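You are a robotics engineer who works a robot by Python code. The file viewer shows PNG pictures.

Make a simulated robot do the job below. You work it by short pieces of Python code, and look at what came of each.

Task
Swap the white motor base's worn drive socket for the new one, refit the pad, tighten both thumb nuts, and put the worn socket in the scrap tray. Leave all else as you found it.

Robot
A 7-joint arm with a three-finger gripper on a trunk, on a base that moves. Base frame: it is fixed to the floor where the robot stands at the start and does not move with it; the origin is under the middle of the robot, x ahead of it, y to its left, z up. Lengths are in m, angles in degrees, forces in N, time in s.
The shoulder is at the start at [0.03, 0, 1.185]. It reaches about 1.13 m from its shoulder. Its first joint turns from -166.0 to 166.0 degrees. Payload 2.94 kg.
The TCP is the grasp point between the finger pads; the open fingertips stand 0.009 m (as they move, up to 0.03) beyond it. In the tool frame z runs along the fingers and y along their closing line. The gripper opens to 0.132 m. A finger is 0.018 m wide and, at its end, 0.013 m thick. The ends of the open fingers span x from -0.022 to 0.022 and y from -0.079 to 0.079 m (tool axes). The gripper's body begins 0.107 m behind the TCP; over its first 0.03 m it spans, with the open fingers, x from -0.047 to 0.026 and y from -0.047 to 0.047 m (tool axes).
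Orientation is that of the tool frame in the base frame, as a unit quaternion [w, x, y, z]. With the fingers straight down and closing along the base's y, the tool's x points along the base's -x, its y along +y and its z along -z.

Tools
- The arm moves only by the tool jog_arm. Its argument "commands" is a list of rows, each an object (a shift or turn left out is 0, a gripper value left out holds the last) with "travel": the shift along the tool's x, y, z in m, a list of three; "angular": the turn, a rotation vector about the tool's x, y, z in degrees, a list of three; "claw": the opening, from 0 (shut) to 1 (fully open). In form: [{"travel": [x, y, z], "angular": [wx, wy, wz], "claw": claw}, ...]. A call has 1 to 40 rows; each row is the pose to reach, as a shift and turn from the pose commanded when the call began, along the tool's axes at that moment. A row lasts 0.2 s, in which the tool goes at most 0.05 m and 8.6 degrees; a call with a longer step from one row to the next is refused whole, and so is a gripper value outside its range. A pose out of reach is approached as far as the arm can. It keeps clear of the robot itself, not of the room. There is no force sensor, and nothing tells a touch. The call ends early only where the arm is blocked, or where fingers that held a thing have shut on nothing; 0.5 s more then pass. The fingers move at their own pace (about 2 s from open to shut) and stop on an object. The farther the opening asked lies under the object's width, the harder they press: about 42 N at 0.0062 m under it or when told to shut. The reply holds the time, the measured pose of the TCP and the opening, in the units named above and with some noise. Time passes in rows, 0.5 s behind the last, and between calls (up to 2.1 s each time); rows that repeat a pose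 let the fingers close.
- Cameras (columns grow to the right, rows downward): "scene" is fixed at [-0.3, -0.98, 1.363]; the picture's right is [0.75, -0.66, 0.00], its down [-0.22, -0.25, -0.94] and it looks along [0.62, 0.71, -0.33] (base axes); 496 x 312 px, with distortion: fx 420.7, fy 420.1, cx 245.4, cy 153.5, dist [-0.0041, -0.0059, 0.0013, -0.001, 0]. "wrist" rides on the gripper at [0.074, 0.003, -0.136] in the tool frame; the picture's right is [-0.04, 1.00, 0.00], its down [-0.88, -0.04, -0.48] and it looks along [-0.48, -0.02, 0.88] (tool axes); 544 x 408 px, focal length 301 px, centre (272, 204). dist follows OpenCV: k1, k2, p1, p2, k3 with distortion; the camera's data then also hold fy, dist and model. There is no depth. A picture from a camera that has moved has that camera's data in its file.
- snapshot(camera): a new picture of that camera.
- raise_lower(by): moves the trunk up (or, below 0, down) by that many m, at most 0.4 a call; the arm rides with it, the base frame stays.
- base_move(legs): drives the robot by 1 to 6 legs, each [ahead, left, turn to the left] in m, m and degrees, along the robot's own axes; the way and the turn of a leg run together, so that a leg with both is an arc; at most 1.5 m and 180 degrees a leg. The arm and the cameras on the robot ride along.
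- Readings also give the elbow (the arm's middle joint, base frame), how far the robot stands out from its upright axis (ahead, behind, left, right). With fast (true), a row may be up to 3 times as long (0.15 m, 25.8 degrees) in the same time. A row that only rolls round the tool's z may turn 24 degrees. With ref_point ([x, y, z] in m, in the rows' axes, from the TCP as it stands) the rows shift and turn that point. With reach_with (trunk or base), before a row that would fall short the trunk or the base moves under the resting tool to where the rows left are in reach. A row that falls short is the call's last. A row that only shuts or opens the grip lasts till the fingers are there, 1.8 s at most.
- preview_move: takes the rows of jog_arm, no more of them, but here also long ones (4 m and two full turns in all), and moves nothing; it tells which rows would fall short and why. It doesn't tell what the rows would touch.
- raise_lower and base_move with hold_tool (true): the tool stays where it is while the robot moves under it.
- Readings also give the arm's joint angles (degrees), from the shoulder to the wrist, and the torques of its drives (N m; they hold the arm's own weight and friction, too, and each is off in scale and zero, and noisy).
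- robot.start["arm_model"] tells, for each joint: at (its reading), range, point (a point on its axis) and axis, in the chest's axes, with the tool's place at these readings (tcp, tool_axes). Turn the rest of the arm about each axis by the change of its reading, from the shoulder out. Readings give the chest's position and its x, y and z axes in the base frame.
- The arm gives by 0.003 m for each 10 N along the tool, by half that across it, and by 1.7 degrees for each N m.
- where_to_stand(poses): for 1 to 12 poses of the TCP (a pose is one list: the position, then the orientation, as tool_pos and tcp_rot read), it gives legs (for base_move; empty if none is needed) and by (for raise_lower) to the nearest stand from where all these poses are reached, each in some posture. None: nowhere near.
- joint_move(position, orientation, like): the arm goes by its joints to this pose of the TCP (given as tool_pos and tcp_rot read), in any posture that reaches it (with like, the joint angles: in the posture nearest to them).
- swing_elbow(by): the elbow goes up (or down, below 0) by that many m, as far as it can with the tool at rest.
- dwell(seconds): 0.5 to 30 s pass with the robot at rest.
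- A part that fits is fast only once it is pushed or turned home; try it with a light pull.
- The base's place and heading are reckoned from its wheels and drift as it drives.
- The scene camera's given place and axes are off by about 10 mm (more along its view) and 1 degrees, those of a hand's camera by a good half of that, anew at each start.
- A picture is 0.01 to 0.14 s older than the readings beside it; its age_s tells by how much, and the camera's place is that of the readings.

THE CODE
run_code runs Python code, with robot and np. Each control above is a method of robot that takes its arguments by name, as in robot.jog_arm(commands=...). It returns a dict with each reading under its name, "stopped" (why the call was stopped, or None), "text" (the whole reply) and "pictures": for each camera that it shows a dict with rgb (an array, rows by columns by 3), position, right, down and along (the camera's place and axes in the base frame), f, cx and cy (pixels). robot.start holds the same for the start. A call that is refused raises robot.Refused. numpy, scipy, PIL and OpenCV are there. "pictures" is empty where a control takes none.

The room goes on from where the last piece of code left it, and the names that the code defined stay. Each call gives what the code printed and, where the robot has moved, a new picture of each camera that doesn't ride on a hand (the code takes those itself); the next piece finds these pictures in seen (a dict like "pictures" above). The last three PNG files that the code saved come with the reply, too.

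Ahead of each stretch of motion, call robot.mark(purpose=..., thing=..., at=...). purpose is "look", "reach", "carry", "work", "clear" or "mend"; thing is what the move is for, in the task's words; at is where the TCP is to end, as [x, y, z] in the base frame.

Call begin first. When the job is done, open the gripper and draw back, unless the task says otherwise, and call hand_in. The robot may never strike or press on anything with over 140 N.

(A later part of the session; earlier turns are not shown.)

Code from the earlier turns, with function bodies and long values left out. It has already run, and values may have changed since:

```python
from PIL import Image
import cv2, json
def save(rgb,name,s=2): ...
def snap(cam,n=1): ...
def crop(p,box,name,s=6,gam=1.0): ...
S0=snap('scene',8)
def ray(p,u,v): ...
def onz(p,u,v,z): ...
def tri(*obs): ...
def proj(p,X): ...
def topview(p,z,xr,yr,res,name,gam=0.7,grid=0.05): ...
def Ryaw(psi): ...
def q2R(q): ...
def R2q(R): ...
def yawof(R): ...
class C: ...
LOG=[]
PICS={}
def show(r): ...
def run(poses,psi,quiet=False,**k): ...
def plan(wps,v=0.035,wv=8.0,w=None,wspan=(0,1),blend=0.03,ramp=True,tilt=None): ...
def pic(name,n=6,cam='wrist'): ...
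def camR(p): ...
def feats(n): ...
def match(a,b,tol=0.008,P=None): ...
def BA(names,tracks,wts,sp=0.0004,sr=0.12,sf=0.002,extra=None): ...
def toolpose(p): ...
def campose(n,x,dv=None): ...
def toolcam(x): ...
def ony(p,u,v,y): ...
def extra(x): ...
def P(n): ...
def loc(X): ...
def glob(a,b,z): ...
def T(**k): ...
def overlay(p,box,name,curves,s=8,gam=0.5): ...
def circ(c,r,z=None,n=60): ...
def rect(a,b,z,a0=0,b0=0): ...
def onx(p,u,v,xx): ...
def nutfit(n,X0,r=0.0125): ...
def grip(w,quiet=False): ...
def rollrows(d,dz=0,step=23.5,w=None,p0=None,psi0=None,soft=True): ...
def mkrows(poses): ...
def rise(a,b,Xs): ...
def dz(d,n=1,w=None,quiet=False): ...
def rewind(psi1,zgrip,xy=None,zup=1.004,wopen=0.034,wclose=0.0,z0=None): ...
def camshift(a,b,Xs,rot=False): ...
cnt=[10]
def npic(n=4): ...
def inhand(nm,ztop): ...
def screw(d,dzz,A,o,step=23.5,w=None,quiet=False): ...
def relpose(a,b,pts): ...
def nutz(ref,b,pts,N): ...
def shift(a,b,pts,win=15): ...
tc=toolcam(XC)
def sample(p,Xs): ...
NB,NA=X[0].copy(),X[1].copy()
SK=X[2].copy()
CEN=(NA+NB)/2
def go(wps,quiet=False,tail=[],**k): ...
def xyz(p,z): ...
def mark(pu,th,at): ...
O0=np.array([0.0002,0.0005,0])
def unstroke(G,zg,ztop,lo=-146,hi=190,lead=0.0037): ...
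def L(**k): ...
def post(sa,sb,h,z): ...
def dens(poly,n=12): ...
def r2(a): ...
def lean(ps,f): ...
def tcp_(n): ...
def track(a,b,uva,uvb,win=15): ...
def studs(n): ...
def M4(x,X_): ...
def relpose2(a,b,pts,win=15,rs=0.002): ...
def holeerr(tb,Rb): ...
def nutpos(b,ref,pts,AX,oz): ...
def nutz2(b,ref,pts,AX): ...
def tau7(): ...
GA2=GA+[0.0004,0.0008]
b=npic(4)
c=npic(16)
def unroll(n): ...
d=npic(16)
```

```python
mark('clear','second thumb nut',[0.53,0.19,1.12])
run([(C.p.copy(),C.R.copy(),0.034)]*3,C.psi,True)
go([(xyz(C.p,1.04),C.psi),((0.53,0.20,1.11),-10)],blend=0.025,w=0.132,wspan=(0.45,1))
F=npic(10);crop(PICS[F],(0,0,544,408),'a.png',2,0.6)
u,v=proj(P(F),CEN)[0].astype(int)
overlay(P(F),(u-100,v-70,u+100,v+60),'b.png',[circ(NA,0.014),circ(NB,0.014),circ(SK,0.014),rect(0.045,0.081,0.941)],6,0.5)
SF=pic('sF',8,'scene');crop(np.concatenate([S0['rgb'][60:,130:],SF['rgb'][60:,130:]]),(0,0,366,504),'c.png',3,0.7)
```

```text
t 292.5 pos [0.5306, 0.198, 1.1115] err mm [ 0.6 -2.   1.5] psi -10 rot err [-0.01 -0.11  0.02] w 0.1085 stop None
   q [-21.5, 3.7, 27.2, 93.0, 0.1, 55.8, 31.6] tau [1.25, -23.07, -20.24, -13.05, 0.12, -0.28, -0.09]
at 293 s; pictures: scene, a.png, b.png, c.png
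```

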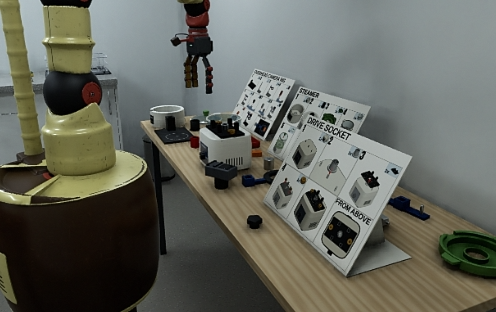

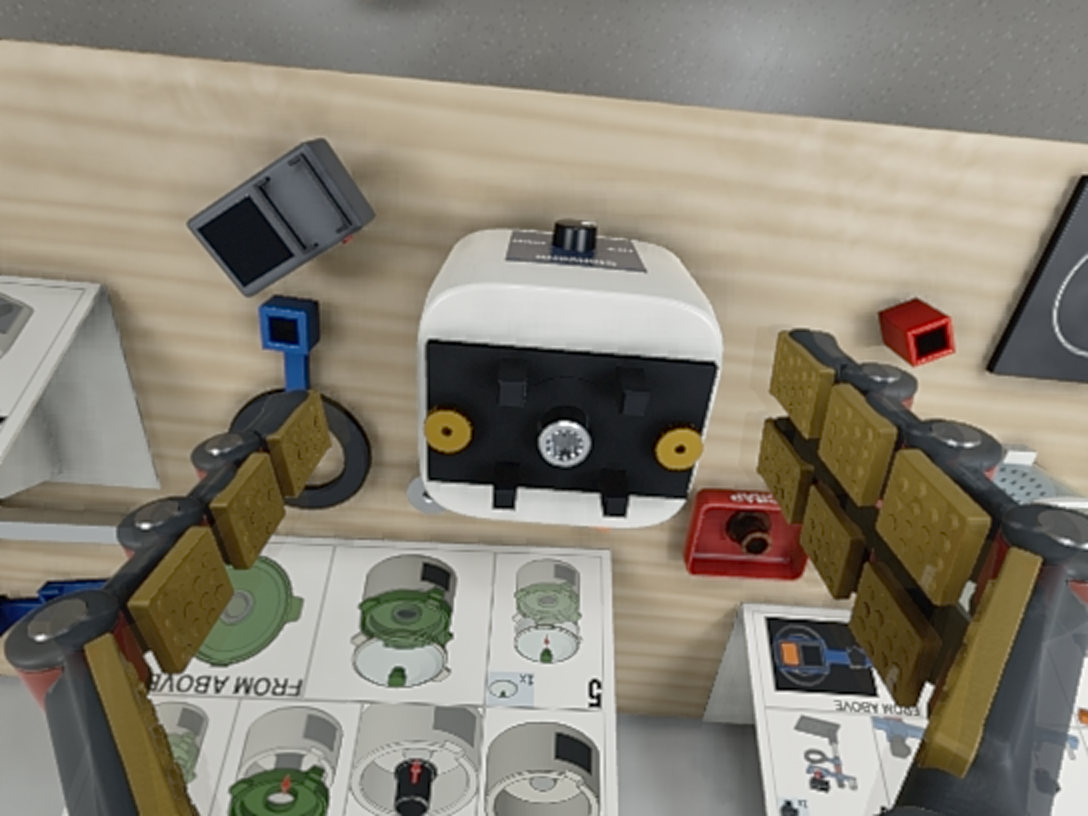

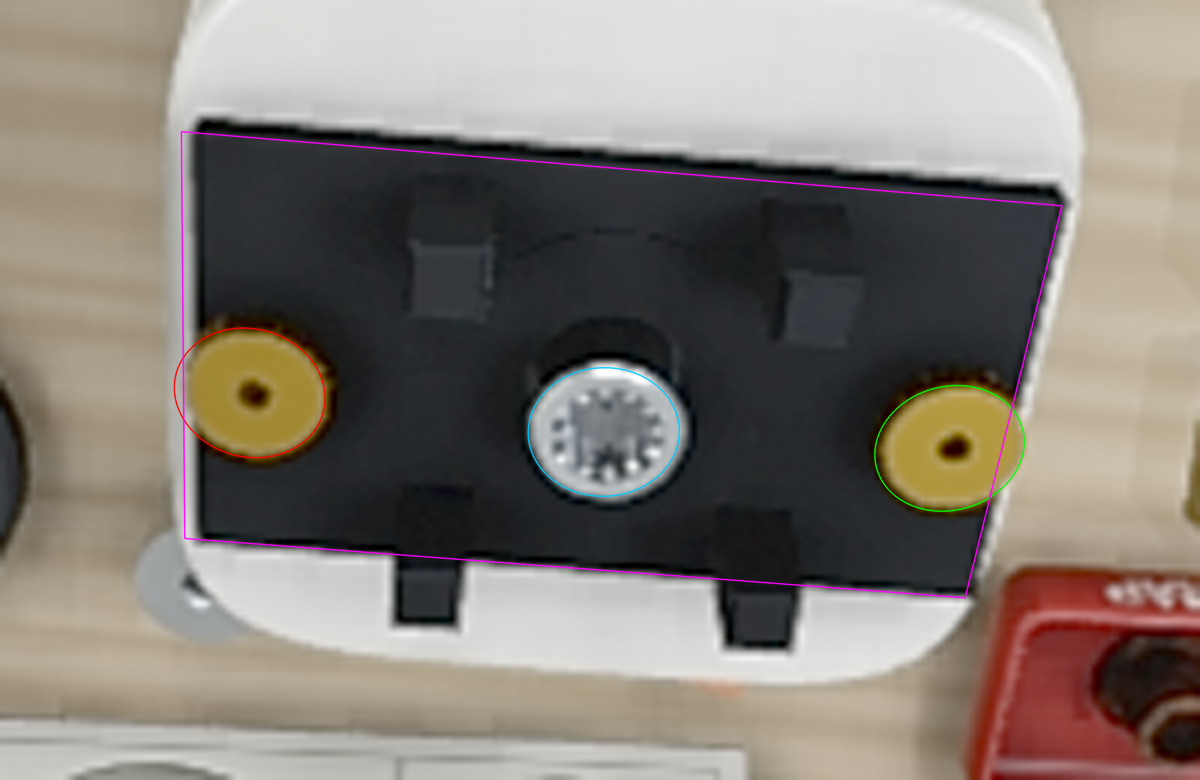

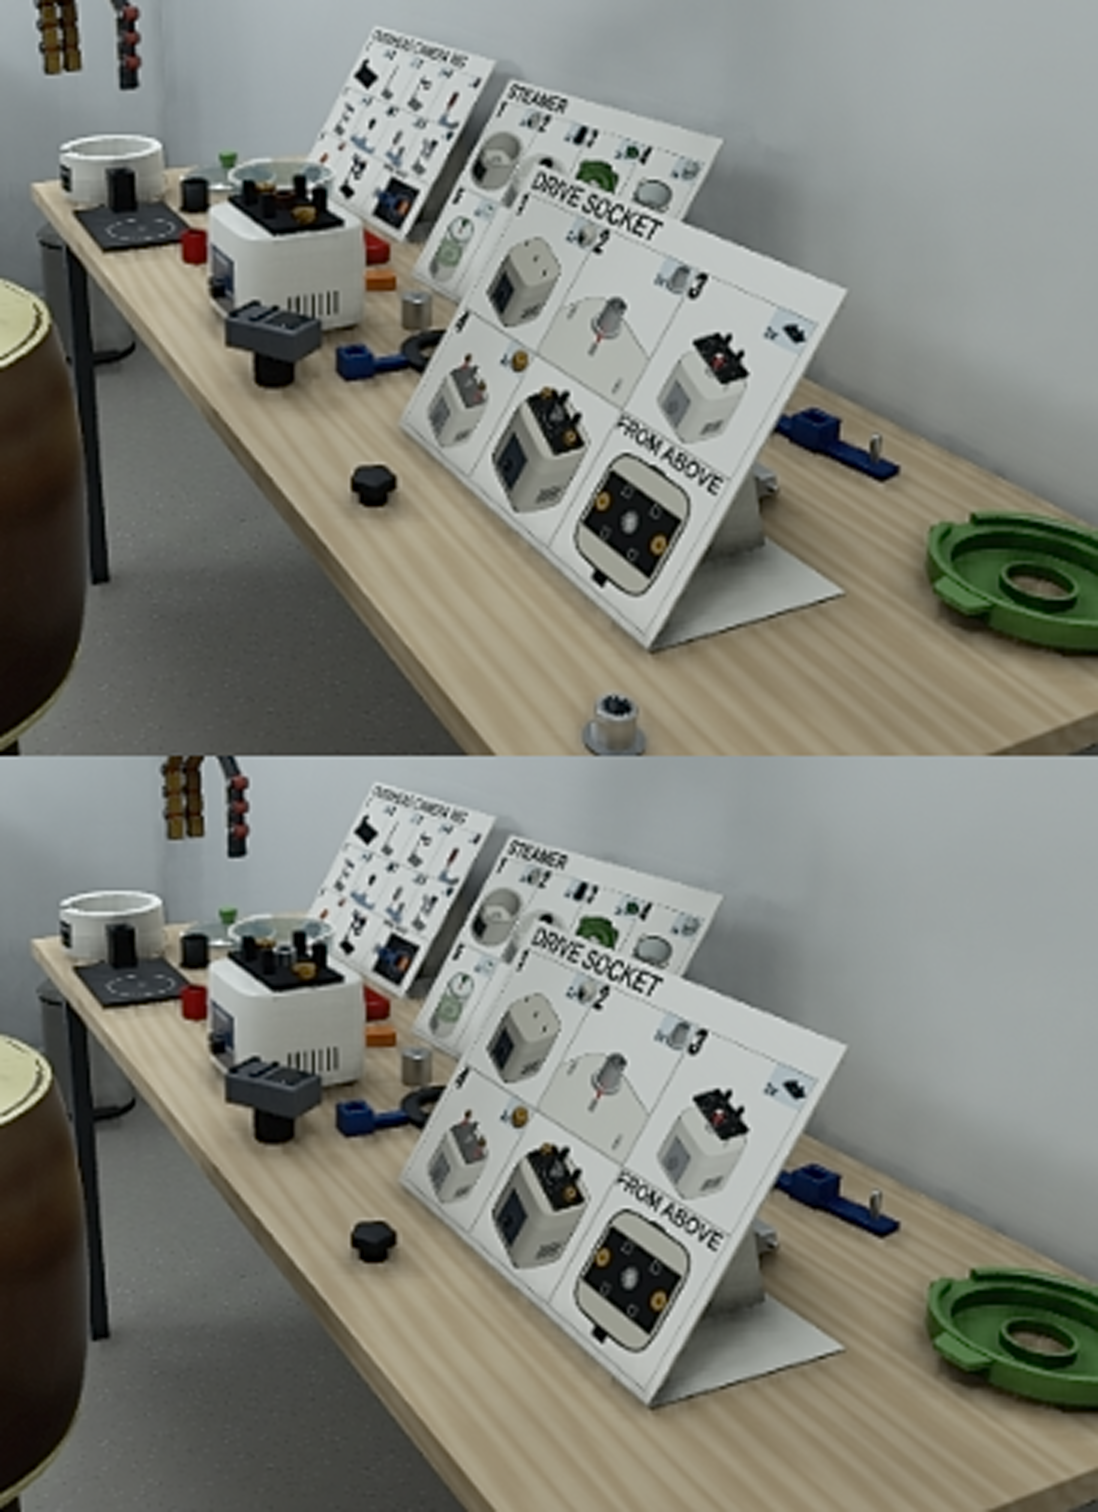

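Request:
hand_in()

```text
Handed in.
```

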